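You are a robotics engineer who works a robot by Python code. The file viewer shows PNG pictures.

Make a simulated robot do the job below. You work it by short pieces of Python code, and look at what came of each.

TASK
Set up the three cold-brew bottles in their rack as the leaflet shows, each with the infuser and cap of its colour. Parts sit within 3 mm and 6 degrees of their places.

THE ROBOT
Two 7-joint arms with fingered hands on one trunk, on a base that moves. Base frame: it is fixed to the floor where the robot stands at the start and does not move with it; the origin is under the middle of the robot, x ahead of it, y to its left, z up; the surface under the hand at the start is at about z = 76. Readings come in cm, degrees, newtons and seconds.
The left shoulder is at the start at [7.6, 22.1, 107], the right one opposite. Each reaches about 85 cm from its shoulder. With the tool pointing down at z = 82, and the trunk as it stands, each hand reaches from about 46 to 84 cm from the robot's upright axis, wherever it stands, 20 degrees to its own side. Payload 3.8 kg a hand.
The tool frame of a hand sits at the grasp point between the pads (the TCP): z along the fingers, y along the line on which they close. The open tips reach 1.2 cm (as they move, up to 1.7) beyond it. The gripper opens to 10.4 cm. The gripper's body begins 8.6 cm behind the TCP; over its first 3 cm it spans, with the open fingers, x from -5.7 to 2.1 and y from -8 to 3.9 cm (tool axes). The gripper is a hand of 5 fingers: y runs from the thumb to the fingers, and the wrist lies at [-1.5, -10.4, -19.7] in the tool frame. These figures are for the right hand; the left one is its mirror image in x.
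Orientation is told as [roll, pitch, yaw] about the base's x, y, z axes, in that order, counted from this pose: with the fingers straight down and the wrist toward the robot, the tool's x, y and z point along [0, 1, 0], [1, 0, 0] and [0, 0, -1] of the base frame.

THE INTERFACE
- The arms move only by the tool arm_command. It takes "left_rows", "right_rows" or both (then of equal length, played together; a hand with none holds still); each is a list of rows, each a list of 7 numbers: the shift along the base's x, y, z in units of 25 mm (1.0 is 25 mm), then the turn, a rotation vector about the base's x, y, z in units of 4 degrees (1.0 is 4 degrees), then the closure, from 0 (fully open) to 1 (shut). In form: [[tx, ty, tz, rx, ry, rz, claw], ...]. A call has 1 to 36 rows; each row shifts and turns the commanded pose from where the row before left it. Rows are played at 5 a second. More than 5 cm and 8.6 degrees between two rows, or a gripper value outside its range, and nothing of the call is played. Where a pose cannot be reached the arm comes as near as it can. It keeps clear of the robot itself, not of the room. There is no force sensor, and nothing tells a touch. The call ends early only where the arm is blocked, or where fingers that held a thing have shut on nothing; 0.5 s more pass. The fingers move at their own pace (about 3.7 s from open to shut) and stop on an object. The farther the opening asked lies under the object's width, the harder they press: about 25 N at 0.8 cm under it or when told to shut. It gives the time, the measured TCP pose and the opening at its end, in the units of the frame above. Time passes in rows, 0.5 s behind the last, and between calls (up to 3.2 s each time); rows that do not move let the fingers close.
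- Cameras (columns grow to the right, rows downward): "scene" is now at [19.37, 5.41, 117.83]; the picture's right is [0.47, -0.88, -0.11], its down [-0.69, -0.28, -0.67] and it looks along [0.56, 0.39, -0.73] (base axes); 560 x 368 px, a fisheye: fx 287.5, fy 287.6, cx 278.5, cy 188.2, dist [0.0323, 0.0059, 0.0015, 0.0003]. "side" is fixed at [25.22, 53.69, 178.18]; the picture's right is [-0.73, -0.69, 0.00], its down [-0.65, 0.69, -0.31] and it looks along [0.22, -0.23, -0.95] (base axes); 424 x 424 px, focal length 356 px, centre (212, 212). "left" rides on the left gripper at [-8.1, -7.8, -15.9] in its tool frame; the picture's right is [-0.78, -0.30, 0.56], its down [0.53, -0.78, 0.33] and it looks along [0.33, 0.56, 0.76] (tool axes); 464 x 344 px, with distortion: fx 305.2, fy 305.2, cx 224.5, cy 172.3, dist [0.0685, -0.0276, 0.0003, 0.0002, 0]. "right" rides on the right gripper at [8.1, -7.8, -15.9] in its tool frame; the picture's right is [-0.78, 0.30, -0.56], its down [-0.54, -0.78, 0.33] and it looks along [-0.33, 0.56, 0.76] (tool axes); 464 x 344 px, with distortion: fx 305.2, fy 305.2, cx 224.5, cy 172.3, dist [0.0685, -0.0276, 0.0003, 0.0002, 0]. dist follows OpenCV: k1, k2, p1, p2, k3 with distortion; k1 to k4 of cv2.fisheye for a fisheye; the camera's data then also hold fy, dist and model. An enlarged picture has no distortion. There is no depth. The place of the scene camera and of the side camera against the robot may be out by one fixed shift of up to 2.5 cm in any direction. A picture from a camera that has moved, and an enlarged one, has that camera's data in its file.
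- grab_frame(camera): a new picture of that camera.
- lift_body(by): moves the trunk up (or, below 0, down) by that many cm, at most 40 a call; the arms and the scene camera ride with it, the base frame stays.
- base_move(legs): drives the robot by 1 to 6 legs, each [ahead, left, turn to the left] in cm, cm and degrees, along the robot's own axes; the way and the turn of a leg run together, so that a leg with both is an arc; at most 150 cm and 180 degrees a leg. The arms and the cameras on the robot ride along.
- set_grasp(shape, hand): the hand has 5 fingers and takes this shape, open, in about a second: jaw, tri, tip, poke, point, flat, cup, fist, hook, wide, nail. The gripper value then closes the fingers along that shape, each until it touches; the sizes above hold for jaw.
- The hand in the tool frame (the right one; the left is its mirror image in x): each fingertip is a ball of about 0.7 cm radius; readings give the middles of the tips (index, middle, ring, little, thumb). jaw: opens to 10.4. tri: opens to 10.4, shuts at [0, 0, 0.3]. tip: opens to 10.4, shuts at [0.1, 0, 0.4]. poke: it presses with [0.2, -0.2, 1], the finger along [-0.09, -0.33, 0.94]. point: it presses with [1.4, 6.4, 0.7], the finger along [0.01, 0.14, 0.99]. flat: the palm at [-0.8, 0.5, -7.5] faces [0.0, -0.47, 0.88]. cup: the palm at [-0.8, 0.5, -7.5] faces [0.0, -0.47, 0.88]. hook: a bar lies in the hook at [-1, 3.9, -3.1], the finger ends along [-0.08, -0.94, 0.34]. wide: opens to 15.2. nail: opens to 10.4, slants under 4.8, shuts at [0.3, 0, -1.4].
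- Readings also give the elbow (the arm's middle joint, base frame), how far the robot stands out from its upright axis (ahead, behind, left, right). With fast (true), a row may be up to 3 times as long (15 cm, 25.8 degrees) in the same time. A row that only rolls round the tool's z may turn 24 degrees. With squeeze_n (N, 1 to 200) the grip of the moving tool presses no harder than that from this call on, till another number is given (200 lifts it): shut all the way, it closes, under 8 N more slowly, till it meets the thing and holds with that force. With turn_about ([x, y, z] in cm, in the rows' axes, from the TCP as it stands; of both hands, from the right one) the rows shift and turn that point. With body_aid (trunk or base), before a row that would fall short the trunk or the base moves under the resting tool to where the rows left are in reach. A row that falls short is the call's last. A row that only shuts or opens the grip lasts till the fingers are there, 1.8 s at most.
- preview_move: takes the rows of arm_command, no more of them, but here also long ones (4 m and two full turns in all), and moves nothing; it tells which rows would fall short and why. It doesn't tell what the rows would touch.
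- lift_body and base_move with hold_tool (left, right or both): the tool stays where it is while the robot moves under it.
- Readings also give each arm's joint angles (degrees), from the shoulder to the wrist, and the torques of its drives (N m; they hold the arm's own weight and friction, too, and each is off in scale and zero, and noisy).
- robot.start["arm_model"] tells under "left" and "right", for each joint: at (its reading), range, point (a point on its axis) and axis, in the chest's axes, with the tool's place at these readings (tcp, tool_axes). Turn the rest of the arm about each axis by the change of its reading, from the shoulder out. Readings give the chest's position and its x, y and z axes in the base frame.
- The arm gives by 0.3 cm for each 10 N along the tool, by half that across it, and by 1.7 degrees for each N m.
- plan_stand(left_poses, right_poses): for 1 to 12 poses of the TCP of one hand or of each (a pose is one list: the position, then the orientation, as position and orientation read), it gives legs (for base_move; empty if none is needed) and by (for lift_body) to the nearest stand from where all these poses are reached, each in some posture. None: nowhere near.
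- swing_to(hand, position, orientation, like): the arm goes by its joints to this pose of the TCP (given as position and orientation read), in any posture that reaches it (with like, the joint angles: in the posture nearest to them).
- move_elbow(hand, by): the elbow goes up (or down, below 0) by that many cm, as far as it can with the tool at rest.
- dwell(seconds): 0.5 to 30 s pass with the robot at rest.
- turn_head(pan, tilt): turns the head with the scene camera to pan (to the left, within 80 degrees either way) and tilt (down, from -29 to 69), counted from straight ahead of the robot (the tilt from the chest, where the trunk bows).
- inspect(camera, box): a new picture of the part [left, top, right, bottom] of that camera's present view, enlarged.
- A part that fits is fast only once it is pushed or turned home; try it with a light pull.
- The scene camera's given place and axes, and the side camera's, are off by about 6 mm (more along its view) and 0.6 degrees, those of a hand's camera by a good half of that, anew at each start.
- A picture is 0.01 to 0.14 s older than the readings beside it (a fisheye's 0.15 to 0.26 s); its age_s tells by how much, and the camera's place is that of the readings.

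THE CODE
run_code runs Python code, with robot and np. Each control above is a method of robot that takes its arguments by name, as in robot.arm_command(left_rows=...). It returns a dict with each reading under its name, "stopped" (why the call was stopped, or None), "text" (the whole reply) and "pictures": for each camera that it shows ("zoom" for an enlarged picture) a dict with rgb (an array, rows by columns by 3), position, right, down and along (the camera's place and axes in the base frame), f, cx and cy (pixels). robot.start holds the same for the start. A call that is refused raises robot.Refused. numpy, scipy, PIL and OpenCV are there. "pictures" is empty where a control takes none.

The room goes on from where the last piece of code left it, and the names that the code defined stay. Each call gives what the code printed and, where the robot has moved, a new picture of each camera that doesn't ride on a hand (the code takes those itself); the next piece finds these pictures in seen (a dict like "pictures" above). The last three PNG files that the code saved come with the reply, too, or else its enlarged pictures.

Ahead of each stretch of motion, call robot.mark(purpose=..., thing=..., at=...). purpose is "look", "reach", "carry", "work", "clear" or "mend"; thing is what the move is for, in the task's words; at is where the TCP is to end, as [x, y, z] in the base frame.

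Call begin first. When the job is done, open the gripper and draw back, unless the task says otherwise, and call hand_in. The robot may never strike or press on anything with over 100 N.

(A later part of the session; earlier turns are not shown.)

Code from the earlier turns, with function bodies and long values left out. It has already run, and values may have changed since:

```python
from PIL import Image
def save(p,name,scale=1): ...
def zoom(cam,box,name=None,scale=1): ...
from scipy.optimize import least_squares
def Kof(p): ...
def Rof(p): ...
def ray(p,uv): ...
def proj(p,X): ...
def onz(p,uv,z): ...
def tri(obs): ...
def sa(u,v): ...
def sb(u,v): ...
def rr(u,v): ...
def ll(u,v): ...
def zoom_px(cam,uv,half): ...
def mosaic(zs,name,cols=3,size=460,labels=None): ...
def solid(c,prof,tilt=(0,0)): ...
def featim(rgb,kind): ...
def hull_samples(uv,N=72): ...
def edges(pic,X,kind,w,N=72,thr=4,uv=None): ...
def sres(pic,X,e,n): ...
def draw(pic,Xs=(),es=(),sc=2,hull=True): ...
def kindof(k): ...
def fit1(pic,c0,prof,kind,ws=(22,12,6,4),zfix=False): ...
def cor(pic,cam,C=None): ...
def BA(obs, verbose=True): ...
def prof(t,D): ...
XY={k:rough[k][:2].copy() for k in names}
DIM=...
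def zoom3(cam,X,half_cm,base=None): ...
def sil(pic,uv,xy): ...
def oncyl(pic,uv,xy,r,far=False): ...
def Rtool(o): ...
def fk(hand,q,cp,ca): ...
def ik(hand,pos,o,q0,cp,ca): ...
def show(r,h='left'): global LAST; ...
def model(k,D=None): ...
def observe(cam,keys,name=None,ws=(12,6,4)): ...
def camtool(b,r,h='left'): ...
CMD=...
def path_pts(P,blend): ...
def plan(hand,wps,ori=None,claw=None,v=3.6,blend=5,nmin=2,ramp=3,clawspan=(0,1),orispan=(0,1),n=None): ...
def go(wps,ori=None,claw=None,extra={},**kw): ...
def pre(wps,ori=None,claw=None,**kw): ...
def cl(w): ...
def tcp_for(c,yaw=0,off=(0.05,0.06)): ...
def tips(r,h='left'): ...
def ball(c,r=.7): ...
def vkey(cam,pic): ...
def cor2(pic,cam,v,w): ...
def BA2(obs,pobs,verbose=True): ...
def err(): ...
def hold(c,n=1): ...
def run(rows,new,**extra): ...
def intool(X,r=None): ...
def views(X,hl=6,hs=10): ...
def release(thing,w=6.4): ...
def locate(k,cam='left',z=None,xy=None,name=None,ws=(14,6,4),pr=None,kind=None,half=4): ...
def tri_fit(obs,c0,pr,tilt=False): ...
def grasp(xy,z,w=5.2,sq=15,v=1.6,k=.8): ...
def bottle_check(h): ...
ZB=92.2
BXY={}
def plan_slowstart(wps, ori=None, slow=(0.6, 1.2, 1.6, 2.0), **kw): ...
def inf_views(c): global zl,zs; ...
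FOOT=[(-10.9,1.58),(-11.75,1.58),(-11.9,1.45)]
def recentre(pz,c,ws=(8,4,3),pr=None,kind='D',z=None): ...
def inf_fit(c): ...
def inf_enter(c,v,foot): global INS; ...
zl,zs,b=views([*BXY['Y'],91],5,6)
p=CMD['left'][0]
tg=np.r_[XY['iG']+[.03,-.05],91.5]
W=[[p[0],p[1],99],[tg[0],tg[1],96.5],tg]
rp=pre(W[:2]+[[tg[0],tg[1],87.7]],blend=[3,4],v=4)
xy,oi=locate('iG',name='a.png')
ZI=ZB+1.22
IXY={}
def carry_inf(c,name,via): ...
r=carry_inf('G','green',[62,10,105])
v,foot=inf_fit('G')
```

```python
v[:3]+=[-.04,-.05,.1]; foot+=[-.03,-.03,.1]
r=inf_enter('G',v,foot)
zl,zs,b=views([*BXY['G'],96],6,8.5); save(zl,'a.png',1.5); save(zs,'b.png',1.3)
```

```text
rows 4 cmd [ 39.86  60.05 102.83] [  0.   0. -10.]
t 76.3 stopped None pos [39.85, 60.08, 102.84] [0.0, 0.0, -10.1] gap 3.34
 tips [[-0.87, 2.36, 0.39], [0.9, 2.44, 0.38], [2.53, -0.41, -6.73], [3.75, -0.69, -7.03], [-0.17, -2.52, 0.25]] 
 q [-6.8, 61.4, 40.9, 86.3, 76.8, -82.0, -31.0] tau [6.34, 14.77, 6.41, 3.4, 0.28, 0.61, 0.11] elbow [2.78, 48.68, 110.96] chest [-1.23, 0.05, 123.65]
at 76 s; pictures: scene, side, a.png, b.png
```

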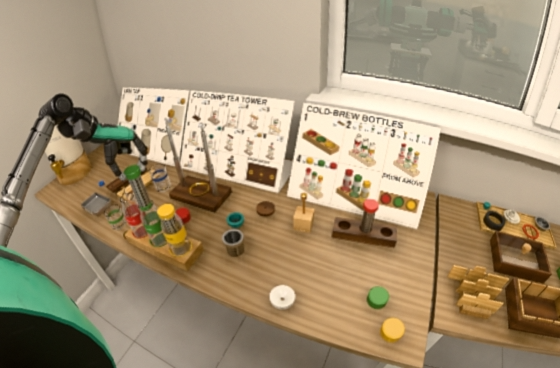

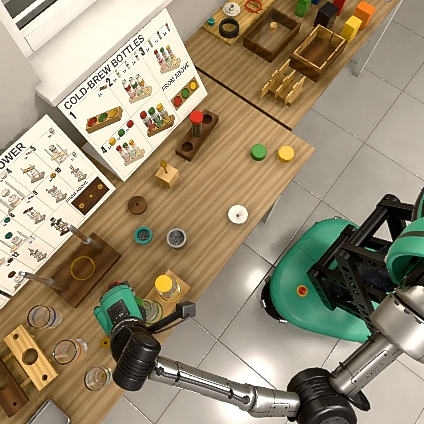

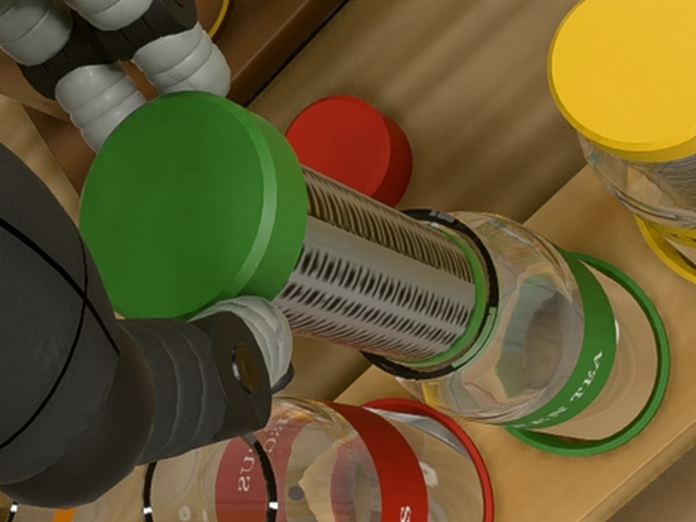

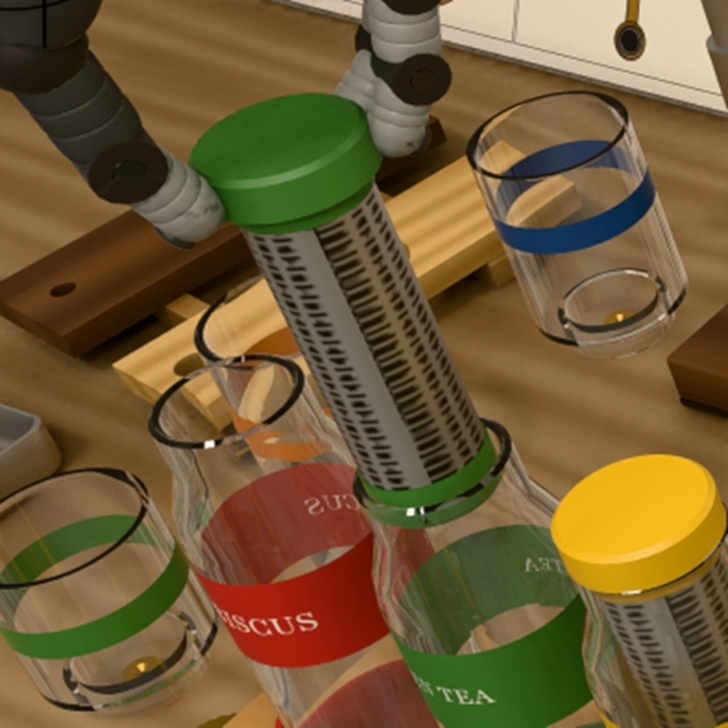

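```python
r=go([INS+[0.03,.02,-.08]],v=1.6,ramp=2)
zl,zs,b=views([*BXY['G'],91],5,6); save(zl,'a.png',1.5); save(zs,'b.png',1.3)
```

```text
rows 9 cmd [39.91 59.96 93.07] [  0.   0. -10.]
t 78.4 stopped None pos [39.82, 60.09, 93.27] [0.0, 0.0, -10.0] gap 3.32
 tips [[-0.87, 2.36, 0.39], [0.9, 2.44, 0.38], [2.53, -0.41, -6.73], [3.75, -0.69, -7.03], [-0.17, -2.52, 0.25]] 
 q [-9.1, 54.7, 35.3, 83.0, 74.3, -72.2, -37.3] tau [5.66, 13.11, 5.83, 3.33, 0.19, 0.47, 0.0] elbow [1.64, 46.74, 107.84] chest [-1.24, 0.04, 123.65]
at 78 s; pictures: scene, side, a.png, b.png
```

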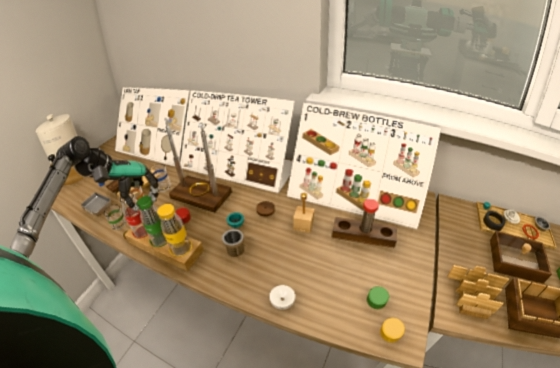

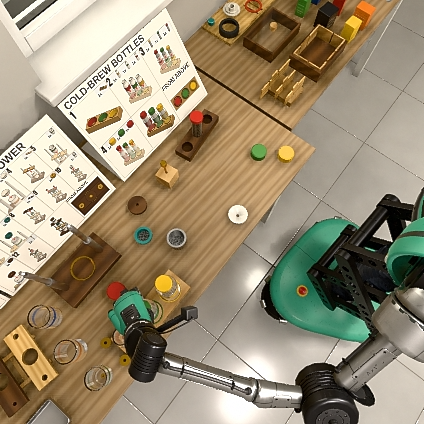

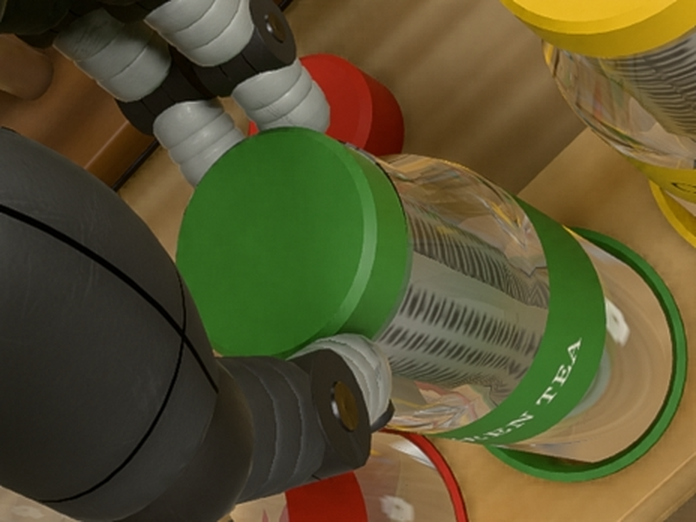

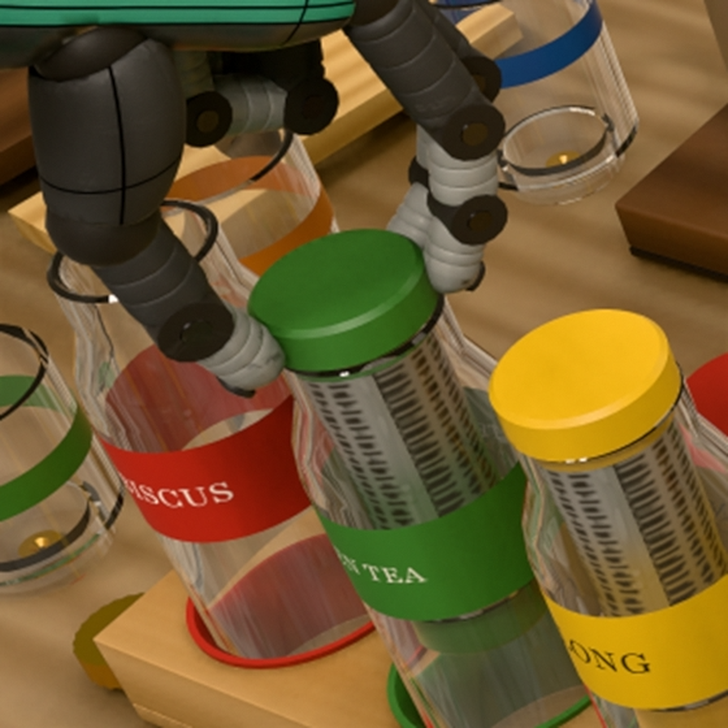

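```python
release('green infuser')
robot.mark(purpose='reach',thing='red infuser',at=[69.9,11.45,88.0])
p=CMD['left'][0]; tg=np.r_[XY['iR']+[.06,-.07],91.5]
r=go([[p[0],p[1],99],[tg[0],tg[1],96.5],tg],blend=[3,4],v=4)
xy,oi=locate('iR',name='a.png')
IXY['G'],_=locate('iG','side',ZI,BXY['G'],'b.png',half=5)
BXY['R'],_=locate('bR','side',ZB,BXY['R'],half=5)
```

```text
rows 1 cmd [39.91 59.96 93.07] [  0.   0. -10.]
t 80.1 stopped None pos [39.9, 60.06, 93.08] [0.0, 0.0, -10.0] gap 6.26
 tips [[-0.91, 3.96, 0.44], [0.86, 3.9, 0.39], [2.43, -0.74, -5.62], [3.7, -0.76, -6.15], [0.03, -3.97, 0.32]] 
 q [-9.1, 54.6, 35.2, 83.0, 74.3, -72.1, -37.4] tau [5.76, 14.82, 6.43, 3.68, 0.38, 0.52, 0.08] elbow [1.63, 46.85, 107.61] chest [-1.23, 0.04, 123.65]
rows 20 cmd [69.95 11.37 91.5 ] [  0.   0. -10.]
t 84.6 stopped None pos [69.77, 11.41, 91.45] [0.0, 0.1, -10.1] gap 6.28
 tips [[-0.91, 3.96, 0.44], [0.86, 3.9, 0.39], [2.48, -0.71, -5.62], [3.7, -0.76, -6.15], [0.03, -3.97, 0.32]] 
 q [60.8, 9.0, -37.6, 49.4, 28.2, -60.8, 12.5] tau [17.65, -0.01, 3.5, 5.84, -0.26, 0.72, 0.11] elbow [28.44, 25.13, 109.91] chest [-1.21, 0.05, 123.63]
iR left xy [69.78 11.36] bias 0.6 n 70 d [-0.12 -0.09]
iG side xy [39.87 60.02] bias 1.2 n 70 d [-0.07  0.04]
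bR side xy [39.12 67.55] bias 0.6 n 72 d [0. 0.]
at 85 s; pictures: scene, side, a.png, b.png
```

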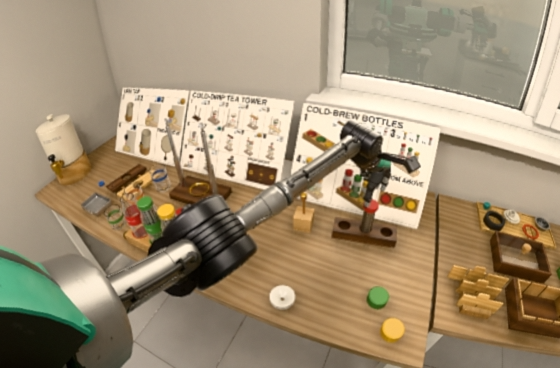

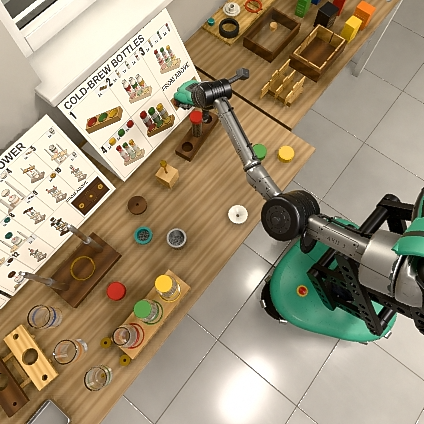

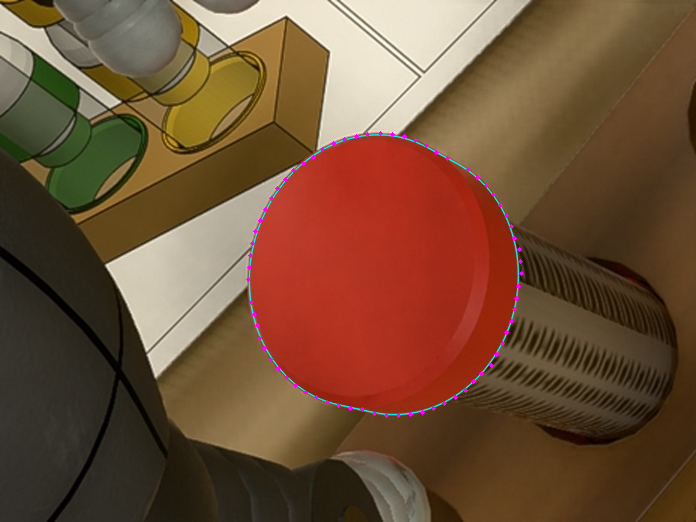

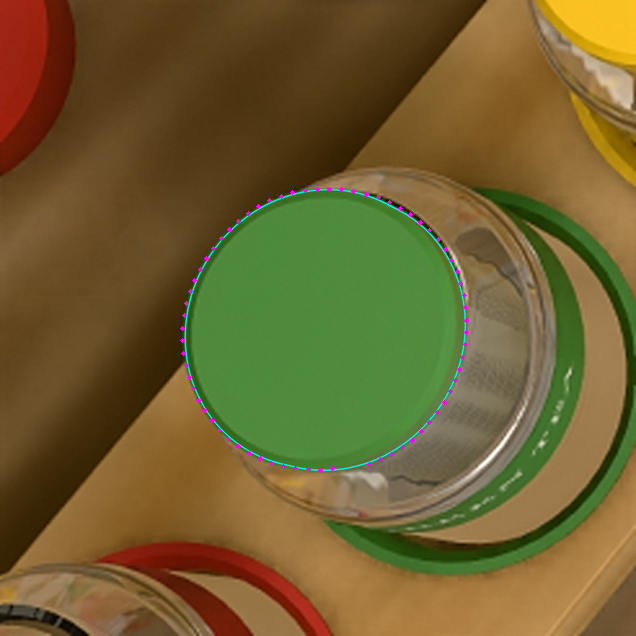

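```python
r=grasp(xy,87.85,sq=12,k=1)
assert 2.9<r['left_finger_gap']<4.1 and r['stopped'] is None
r=carry_inf('R','red',[63,20,106.5])
inf_views('R'); v,foot=inf_fit('R')
```

```text
rows 5 cmd [69.96 11.32 87.9 ] [  0.   0. -10.]
t 87.5 stopped None pos [69.83, 11.34, 88.11] [0.0, 0.1, -10.0] gap 3.48
 tips [[-0.8, 2.44, 0.36], [1.01, 2.49, 0.44], [2.45, -0.72, -6.21], [3.57, -0.87, -6.62], [-0.16, -2.62, 0.34]] 
 q [59.5, 7.4, -37.9, 44.5, 27.5, -55.6, 11.6] tau [18.1, -0.82, 2.99, 5.54, -0.16, 0.62, 0.04] elbow [28.53, 24.12, 108.81] chest [-1.21, 0.06, 123.63]
rows 26 cmd [ 39.12  67.55 104.8 ] [  0.   0. -10.]
t 93.1 stopped None pos [38.85, 67.66, 104.78] [0.0, 0.0, -10.0] gap 3.5
 tips [[-0.88, 2.3, 0.38], [0.9, 2.39, 0.41], [2.55, -0.41, -6.63], [3.65, -0.57, -6.99], [-0.1, -2.58, 0.31]] 
 q [13.1, 64.6, 34.7, 65.6, 72.1, -89.1, -45.0] tau [6.63, 16.44, 5.28, 4.34, 0.37, 0.51, 0.11] elbow [6.98, 48.89, 112.98] chest [-1.19, -0.03, 123.59]
ref seen off by [0.08 0.08]
ref seen off by [0.   0.05]
head [ 38.97  67.62 105.09] tilt [-0.38 -0.28] head off [-0.15  0.08] foot off [-0.09 -0.  ] foot above rim 0.99 in tool [-0.01  0.12 -0.31]
at 93 s; pictures: scene, side, a.png, b.png
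```

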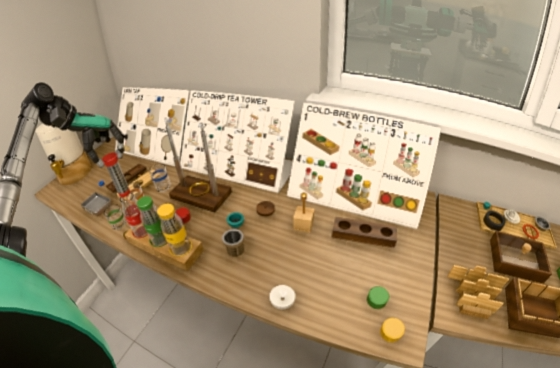

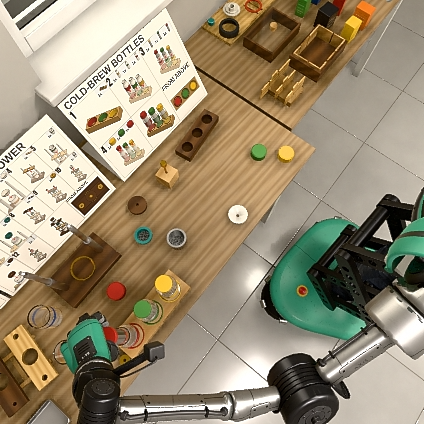

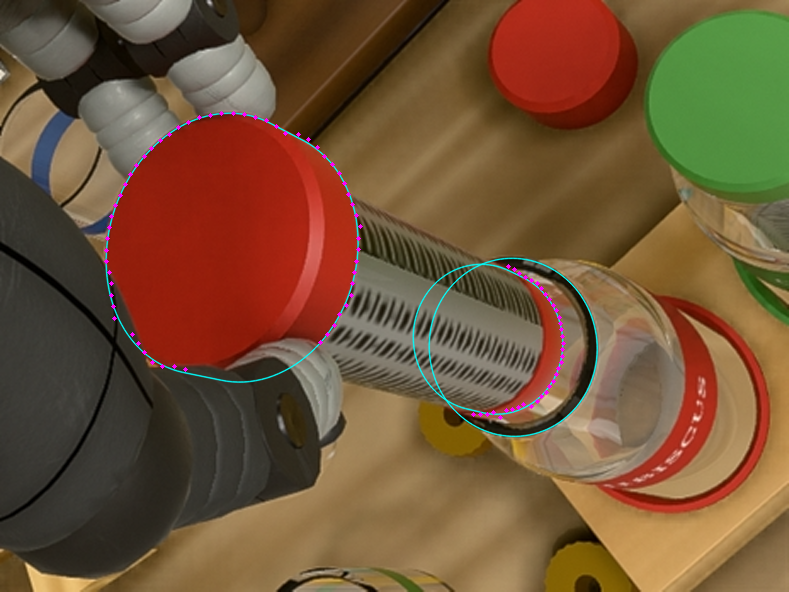

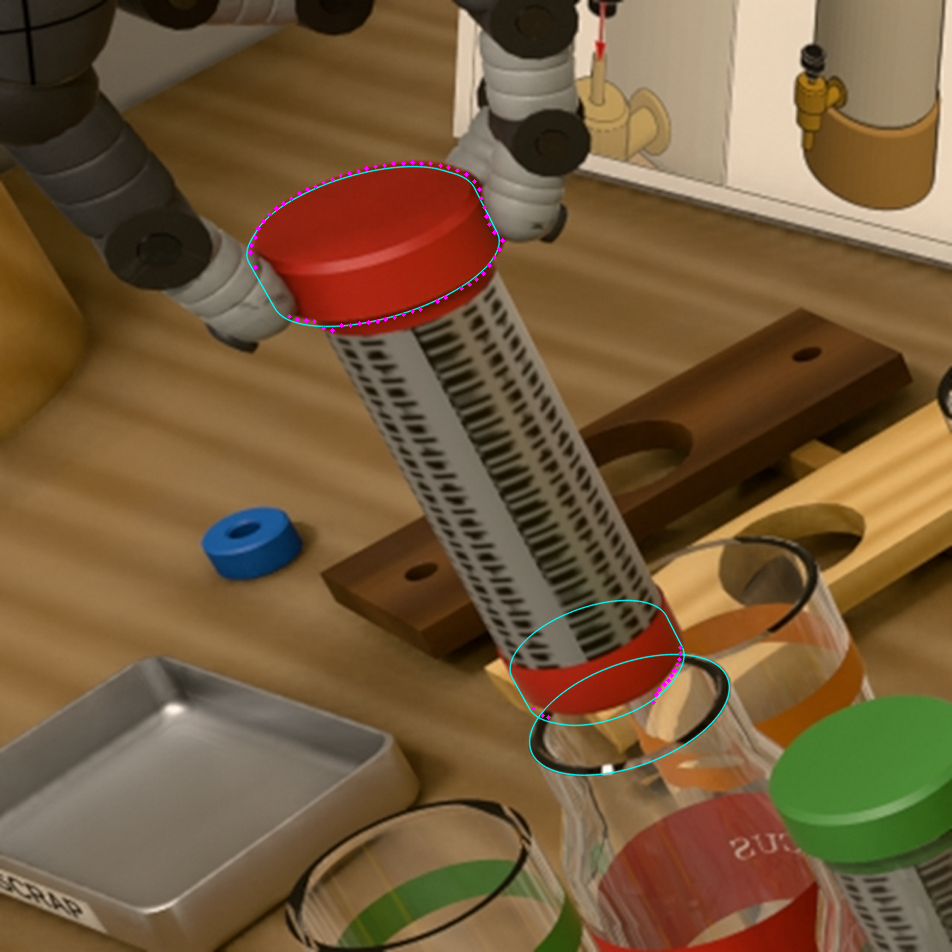

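```python
z=zoom3('scene',[*BXY['R'],93.2],2.8); pz=cor(z,'scene')
Image.fromarray(np.hstack([draw(pz,[],sc=1.3),draw(pz,[solid([*BXY['R'],ZB],[(0,2.03)]),solid(v[:3],FOOT,v[3:5])],sc=1.3)])).save('a.png')
z=zoom3('left',[*BXY['R'],93.2],2.6); pz=recentre(cor(z,'left'),'R',ws=(14,6,3))
Image.fromarray(draw(pz,[solid([*BXY['R'],ZB],[(0,2.03)]),solid(v[:3],FOOT,v[3:5])],sc=2)).save('b.png')
```

```text
ref seen off by [0.07 0.07]
at 93 s; pictures: a.png, b.png
```

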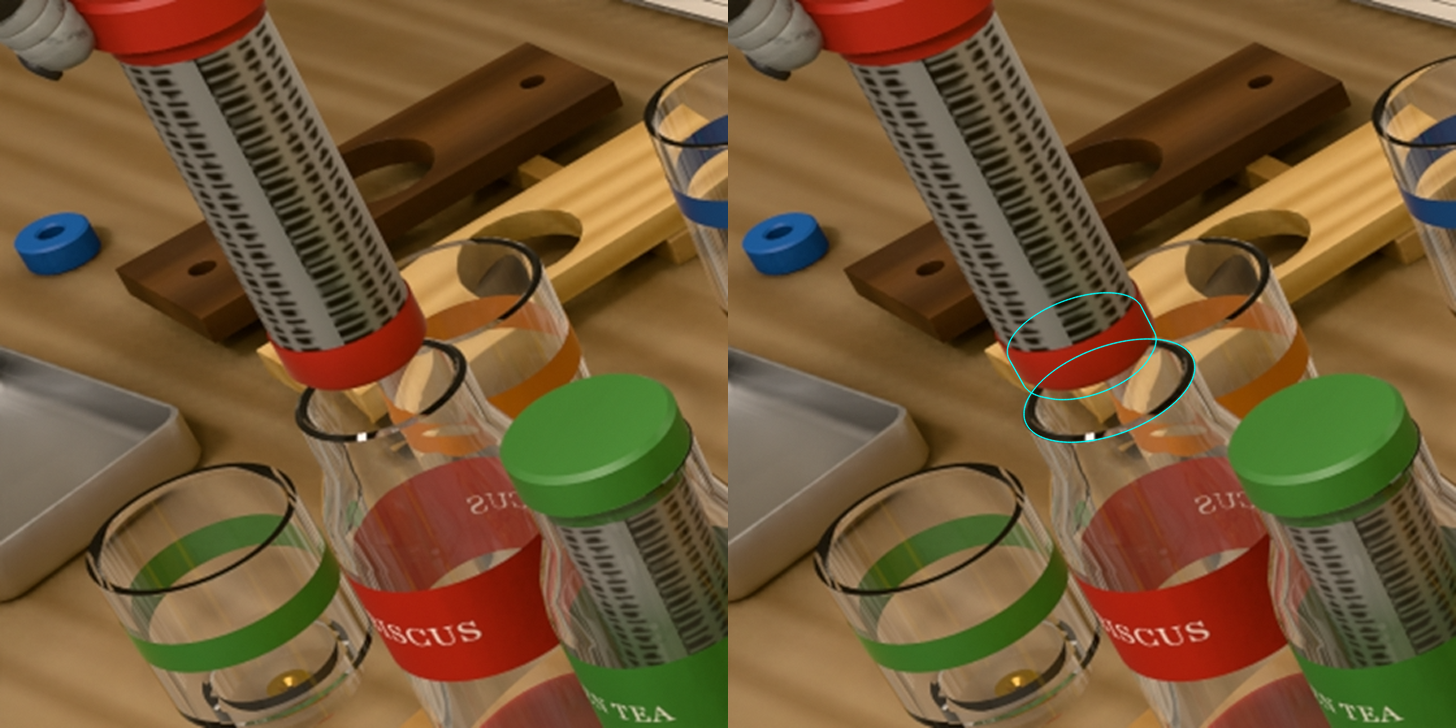

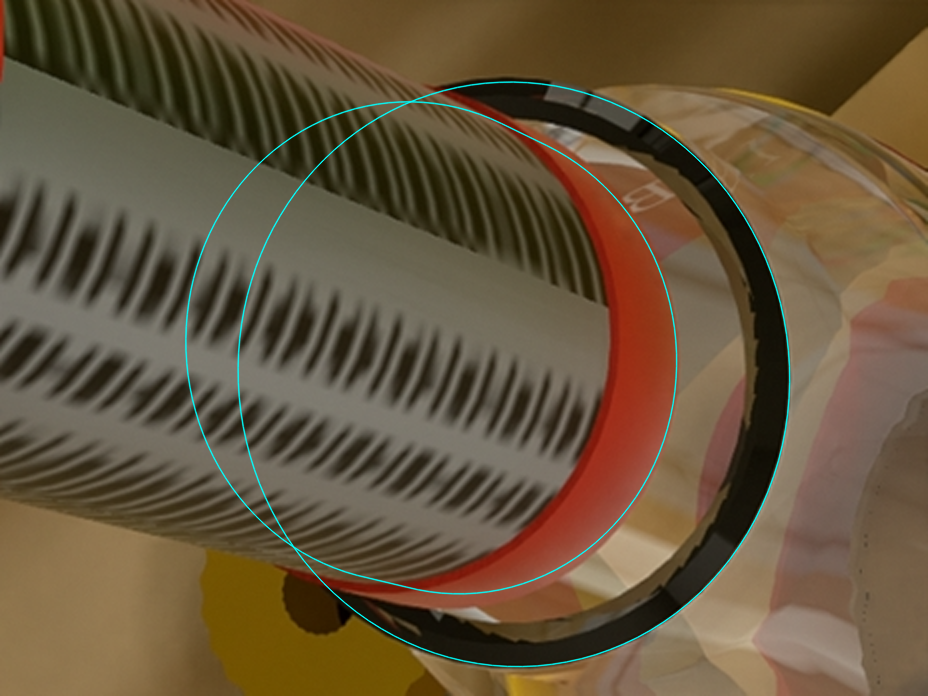

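```python
v[:3]+=[-.04,-.03,.08]; foot+=[-.07,-.02,.15]
r=inf_enter('R',v,foot)
zl,zs,b=views([*BXY['R'],96],6,8.5); save(zl,'a.png',1.5); save(zs,'b.png',1.3)
```

```text
rows 4 cmd [ 39.28  67.57 102.66] [  0.   0. -10.]
t 94.3 stopped None pos [39.06, 67.66, 102.55] [0.0, 0.0, -10.0] gap 3.5
 tips [[-0.88, 2.3, 0.38], [0.9, 2.39, 0.41], [2.55, -0.41, -6.63], [3.65, -0.57, -6.99], [-0.1, -2.58, 0.31]] 
 q [12.2, 62.9, 34.6, 65.2, 71.4, -87.3, -46.2] tau [6.99, 16.46, 5.14, 4.4, 0.46, 0.44, 0.06] elbow [6.97, 49.07, 112.18] chest [-1.18, -0.04, 123.59]
at 94 s; pictures: scene, side, a.png, b.png
```

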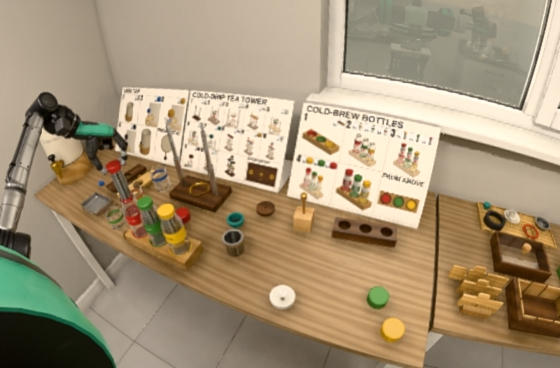

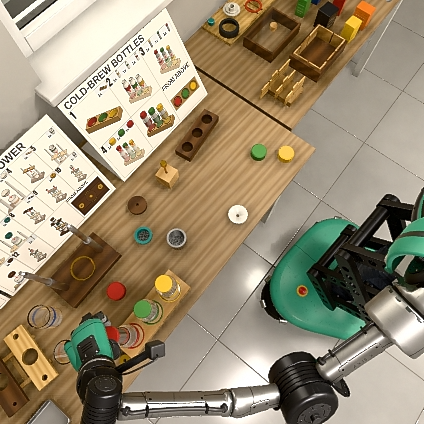

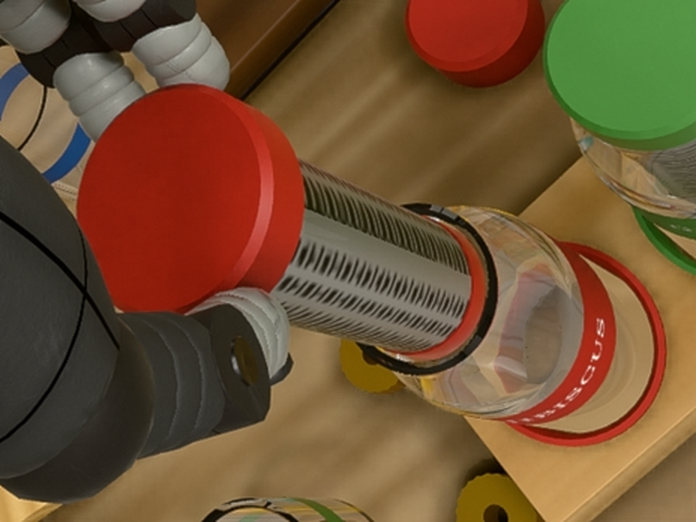

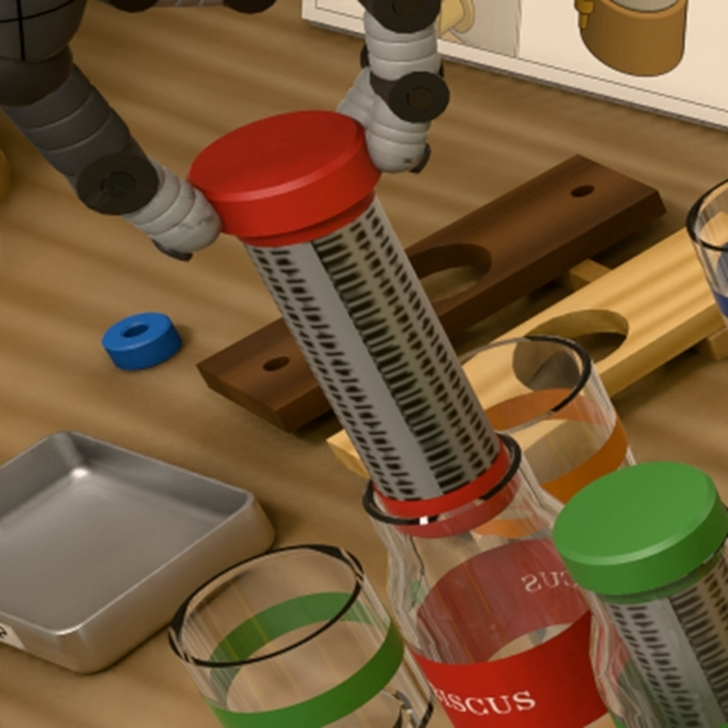

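```python
r=go([INS+[0,0,-.03]],v=1.6,ramp=2)
zl,zs,b=views([*BXY['R'],91],5,6); save(zl,'a.png',1.5); save(zs,'b.png',1.3)
p=CMD['left'][0]
for yw in (-10,0): pre([[p[0],p[1],99],[42,40,99],[*XY['cY'],88],[*XY['cY'],77.4]],[0,0,yw],v=4)
```

```text
rows 9 cmd [39.31 67.5  93.02] [  0.   0. -10.]
t 96.5 stopped None pos [39.04, 67.62, 93.25] [0.0, 0.0, -10.0] gap 3.54
 tips [[-0.77, 2.31, 0.23], [0.84, 2.42, 0.29], [2.55, -0.41, -6.63], [3.65, -0.57, -6.99], [-0.09, -2.53, 0.31]] 
 q [9.0, 55.3, 34.2, 61.6, 68.9, -79.2, -53.1] tau [5.89, 15.39, 4.12, 4.65, 0.37, 0.36, 0.05] elbow [6.31, 47.2, 108.35] chest [-1.21, -0.08, 123.6]
25 every row is in reach
left fingertips at the last pose, as now bent (base frame): [[46.5, -4.4, 77.1], [46.9, -2.8, 77.1], [44.5, -0.7, 84.0], [44.5, 0.5, 84.4], [41.9, -2.8, 77.1]]
25 every row is in reach
left fingertips at the last pose, as now bent (base frame): [[46.7, -4.0, 77.1], [46.8, -2.3, 77.1], [44.0, -0.7, 84.0], [43.8, 0.5, 84.4], [41.8, -3.2, 77.1]]
at 97 s; pictures: scene, side, a.png, b.png
```

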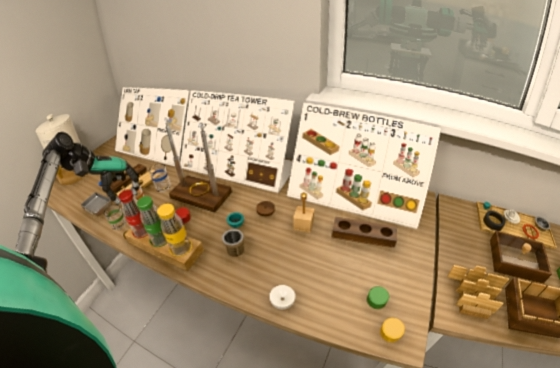

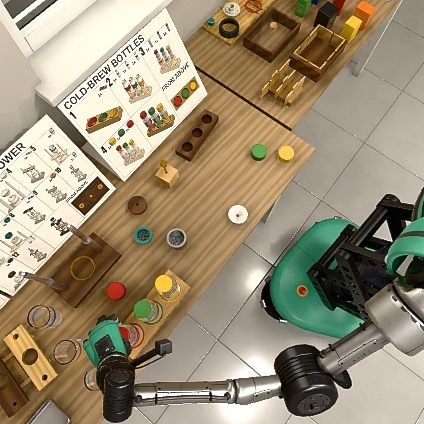

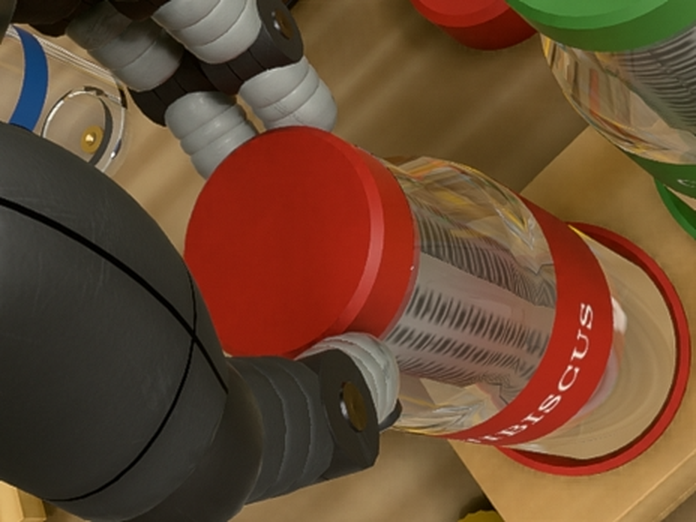

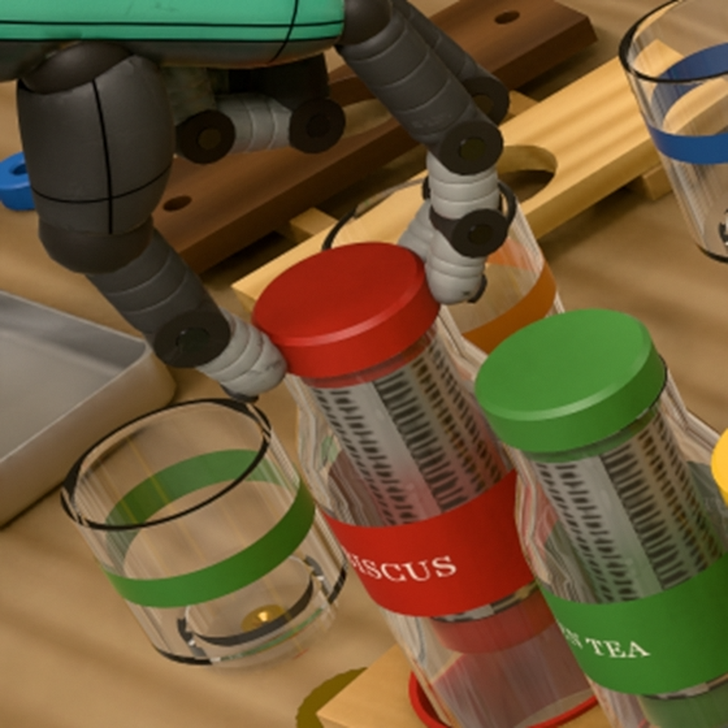

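```python
release('red infuser')
robot.mark(purpose='reach',thing='yellow cap',at=[44.6,-3.3,77.7])
p=CMD['left'][0]; tg=np.r_[XY['cY']+[.05,0],81.5]
r=go([[p[0],p[1],99],[41.5,40,98.5],[tg[0],tg[1],88],tg],claw=cl(7.2),blend=[3,10,5],v=4)
xy,oi=locate('cY',name='a.png')
for c in 'YGR': IXY[c],_=locate('i'+c,'side',ZI,BXY[c],half=5)
save(zoom3('side',[*XY['hG'],86],13),'b.png',2)
save(zoom3('scene',[*XY['hG'],86],13),'c.png',1.5)
```

```text
rows 1 cmd [39.31 67.5  93.02] [  0.   0. -10.]
t 98.2 stopped None pos [39.05, 67.43, 93.1] [0.0, 0.0, -10.0] gap 6.33
 tips [[-0.85, 3.85, 0.47], [0.81, 3.89, 0.32], [2.47, -0.63, -5.53], [3.66, -0.86, -6.22], [-0.01, -3.99, 0.33]] 
 q [9.0, 55.3, 34.2, 61.6, 68.9, -79.2, -53.2] tau [6.94, 16.72, 4.67, 4.86, 0.54, 0.37, 0.06] elbow [6.63, 47.25, 108.35] chest [-1.19, -0.05, 123.59]
rows 24 cmd [44.68 -3.29 81.5 ] [  0.   0. -10.]
t 103.4 stopped None pos [44.33, -3.27, 81.74] [0.0, 0.1, -10.1] gap 7.28
 tips [[-0.91, 4.28, 0.53], [0.8, 4.37, 0.36], [2.47, -0.63, -5.53], [3.66, -0.86, -6.22], [0.0, -4.39, 0.19]] 
 q [23.4, 11.7, -51.6, 100.2, -2.3, -76.2, 44.4] tau [9.52, -3.04, 3.36, 6.33, -0.6, 0.58, 0.08] elbow [14.5, 25.73, 96.92] chest [-1.16, -0.06, 123.56]
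cY left xy [44.7  -3.32] bias 2.1 n 69 d [ 0.07 -0.04]
iY side xy [40.54 52.44] bias 2.4 n 71 d [-0.01  0.08]
iG side xy [39.87 60.01] bias 1.2 n 70 d [-0.06  0.04]
iR side xy [39.1  67.55] bias 1.3 n 72 d [-0.02  0.  ]
at 103 s; pictures: scene, side, a.png, b.png, c.png
```

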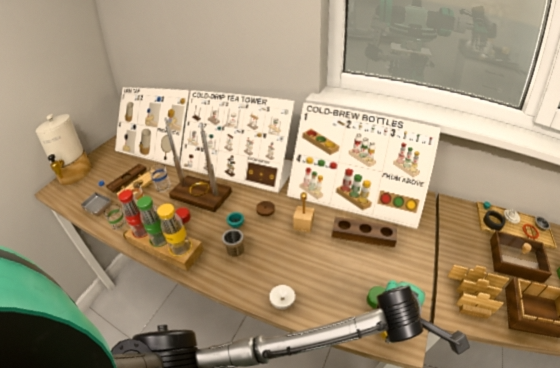

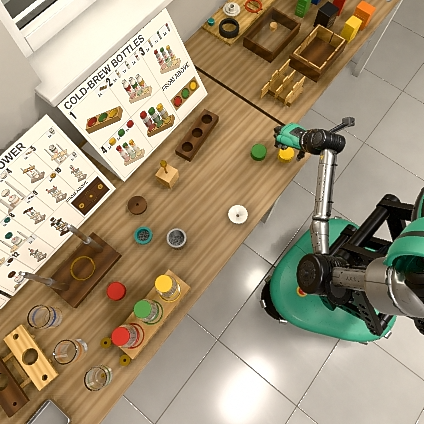

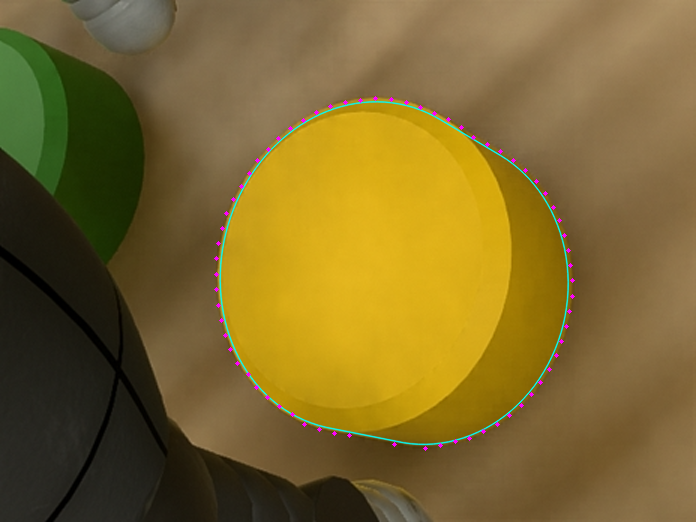

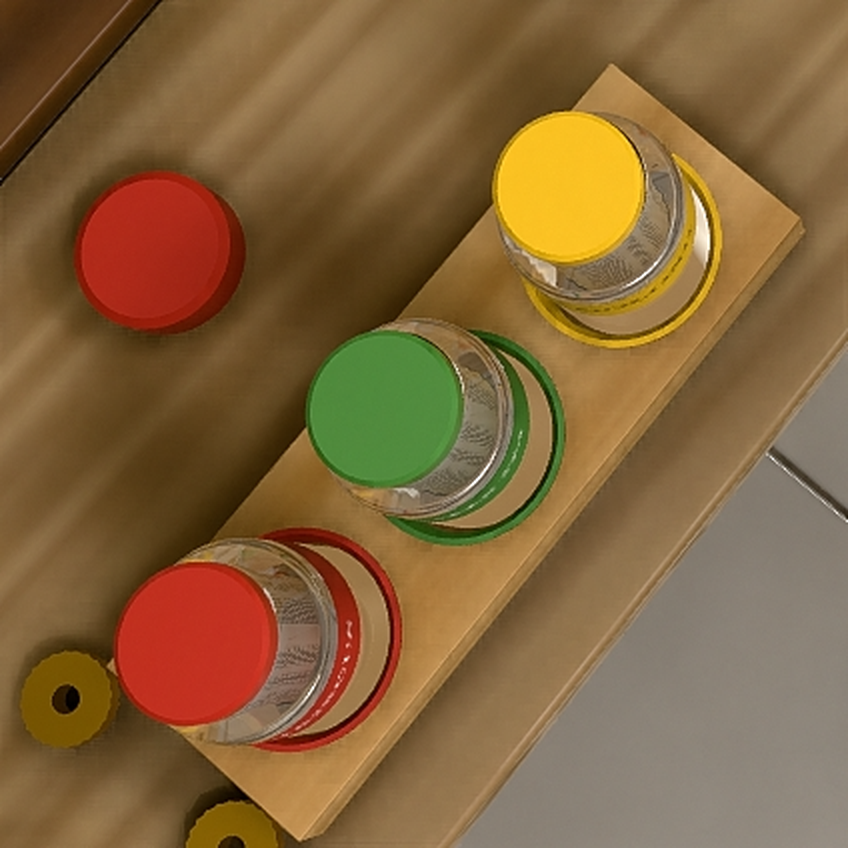

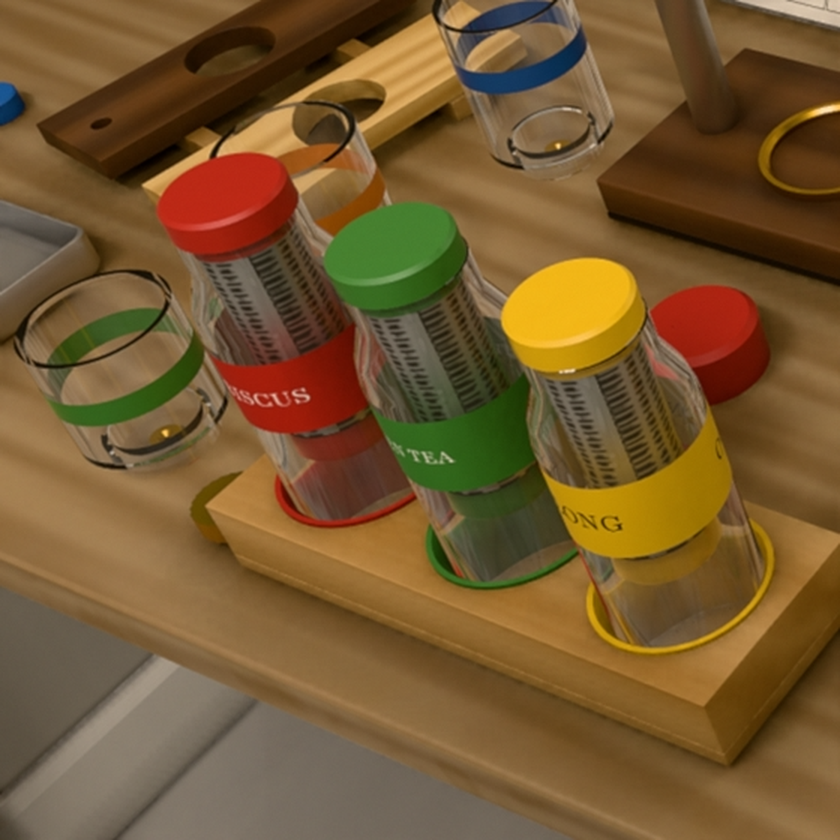

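```python
r=grasp(xy-[.03,0],77.65,w=6.1,sq=20,k=.9)
assert 3.8<r['left_finger_gap']<5.1 and r['stopped'] is None
dzc=DIM['zc']-r['left_position'][2]; print('cap top above TCP',dzc)
robot.mark(purpose='carry',thing='yellow cap',at=[40.5,52.4,93.0])
p=CMD['left'][0]; tg=np.r_[(IXY['Y']+BXY['Y'])/2+[.22,-.05],ZI+1.0+2.5-dzc-.1]
r=go([[p[0],p[1],88],[41.5,38,99],[tg[0],tg[1],99],tg],blend=[6,10,2.5],v=3.8)
def cap_fit(c,dzc):
    zl,zs,b=views([*IXY[c],94],4.8,5); bias={'Y':1.5,'R':.6,'G':.6}[c]; CP=prof('c',DIM); HP=prof('i',DIM)
    ps=[cor(zl,'left'),cor(zs,'scene')]; pp=np.array(LAST['left_position']); zc=pp[2]+dzc; out=[]
    for pz,nme in zip(ps,('a.png','b.png')):
        d=proj(pz,pp-[0,0,3])-proj(pz,pp); d/=np.linalg.norm(d)
        a=pp[:2].copy(); h=IXY[c].copy()
        for w in (12,6,3):
            e,n=edges(pz,solid([*a,zc],CP),c,w,N=120); k=n@d<.35; e,n=e[k],n[k]
            a=least_squares(lambda v:sres(pz,solid([*v,zc],CP),e,n)-bias,a,loss='cauchy',f_scale=max(.7,w/6)).x
            e2,n2=edges(pz,solid([*h,ZI],HP),c,w,N=120); k=n2@d>-.1; e2,n2=e2[k],n2[k]
            h=least_squares(lambda v:sres(pz,solid([*v,ZI],HP),e2,n2)-bias,h,loss='cauchy',f_scale=max(.7,w/6)).x
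        print('cap',a,'head',h,'cap-head',a-h,'head seen off',h-IXY[c]); out.append(a-h)
        Image.fromarray(draw(pz,[solid([*a,zc],CP),solid([*h,ZI],HP)],[e,e2],sc=1.8)).save(nme)
    return out
o=cap_fit('Y',dzc)
```

```text
rows 5 cmd [44.98 -3.34 77.43] [  0.   0. -10.]
t 106.0 stopped None pos [44.72, -3.33, 77.58] [0.0, 0.0, -10.0] gap 4.03
 tips [[-0.9, 2.68, 0.38], [0.92, 2.77, 0.42], [2.5, -0.73, -6.0], [3.61, -0.77, -6.54], [-0.07, -3.03, 0.32]] 
 q [22.2, 11.0, -52.4, 93.5, -4.2, -69.4, 45.7] tau [9.96, -3.75, 3.08, 6.38, -0.56, 0.43, 0.06] elbow [13.82, 25.61, 96.3] chest [-1.17, -0.06, 123.56]
cap top above TCP 0.8599650015079874
rows 21 cmd [40.76 52.35 95.96] [  0.   0. -10.]
t 110.6 stopped None pos [40.55, 52.29, 95.97] [-0.1, 0.1, -10.1] gap 4.03
 tips [[-0.9, 2.68, 0.38], [0.92, 2.77, 0.42], [2.47, -0.38, -6.61], [3.68, -0.5, -7.14], [-0.07, -3.03, 0.32]] 
 q [-14.7, 53.1, 36.4, 100.9, 70.4, -73.3, -22.0] tau [5.49, 12.05, 7.0, 3.64, 0.13, 0.73, 0.09] elbow [0.2, 46.32, 107.62] chest [-1.17, -0.04, 123.58]
cap [40.52 52.52] head [40.53 52.65] cap-head [-0.   -0.13] head seen off [-0.01  0.21]
cap [40.78 52.57] head [40.52 52.46] cap-head [0.27 0.12] head seen off [-0.02  0.02]
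at 111 s; pictures: scene, side, a.png, b.png
```

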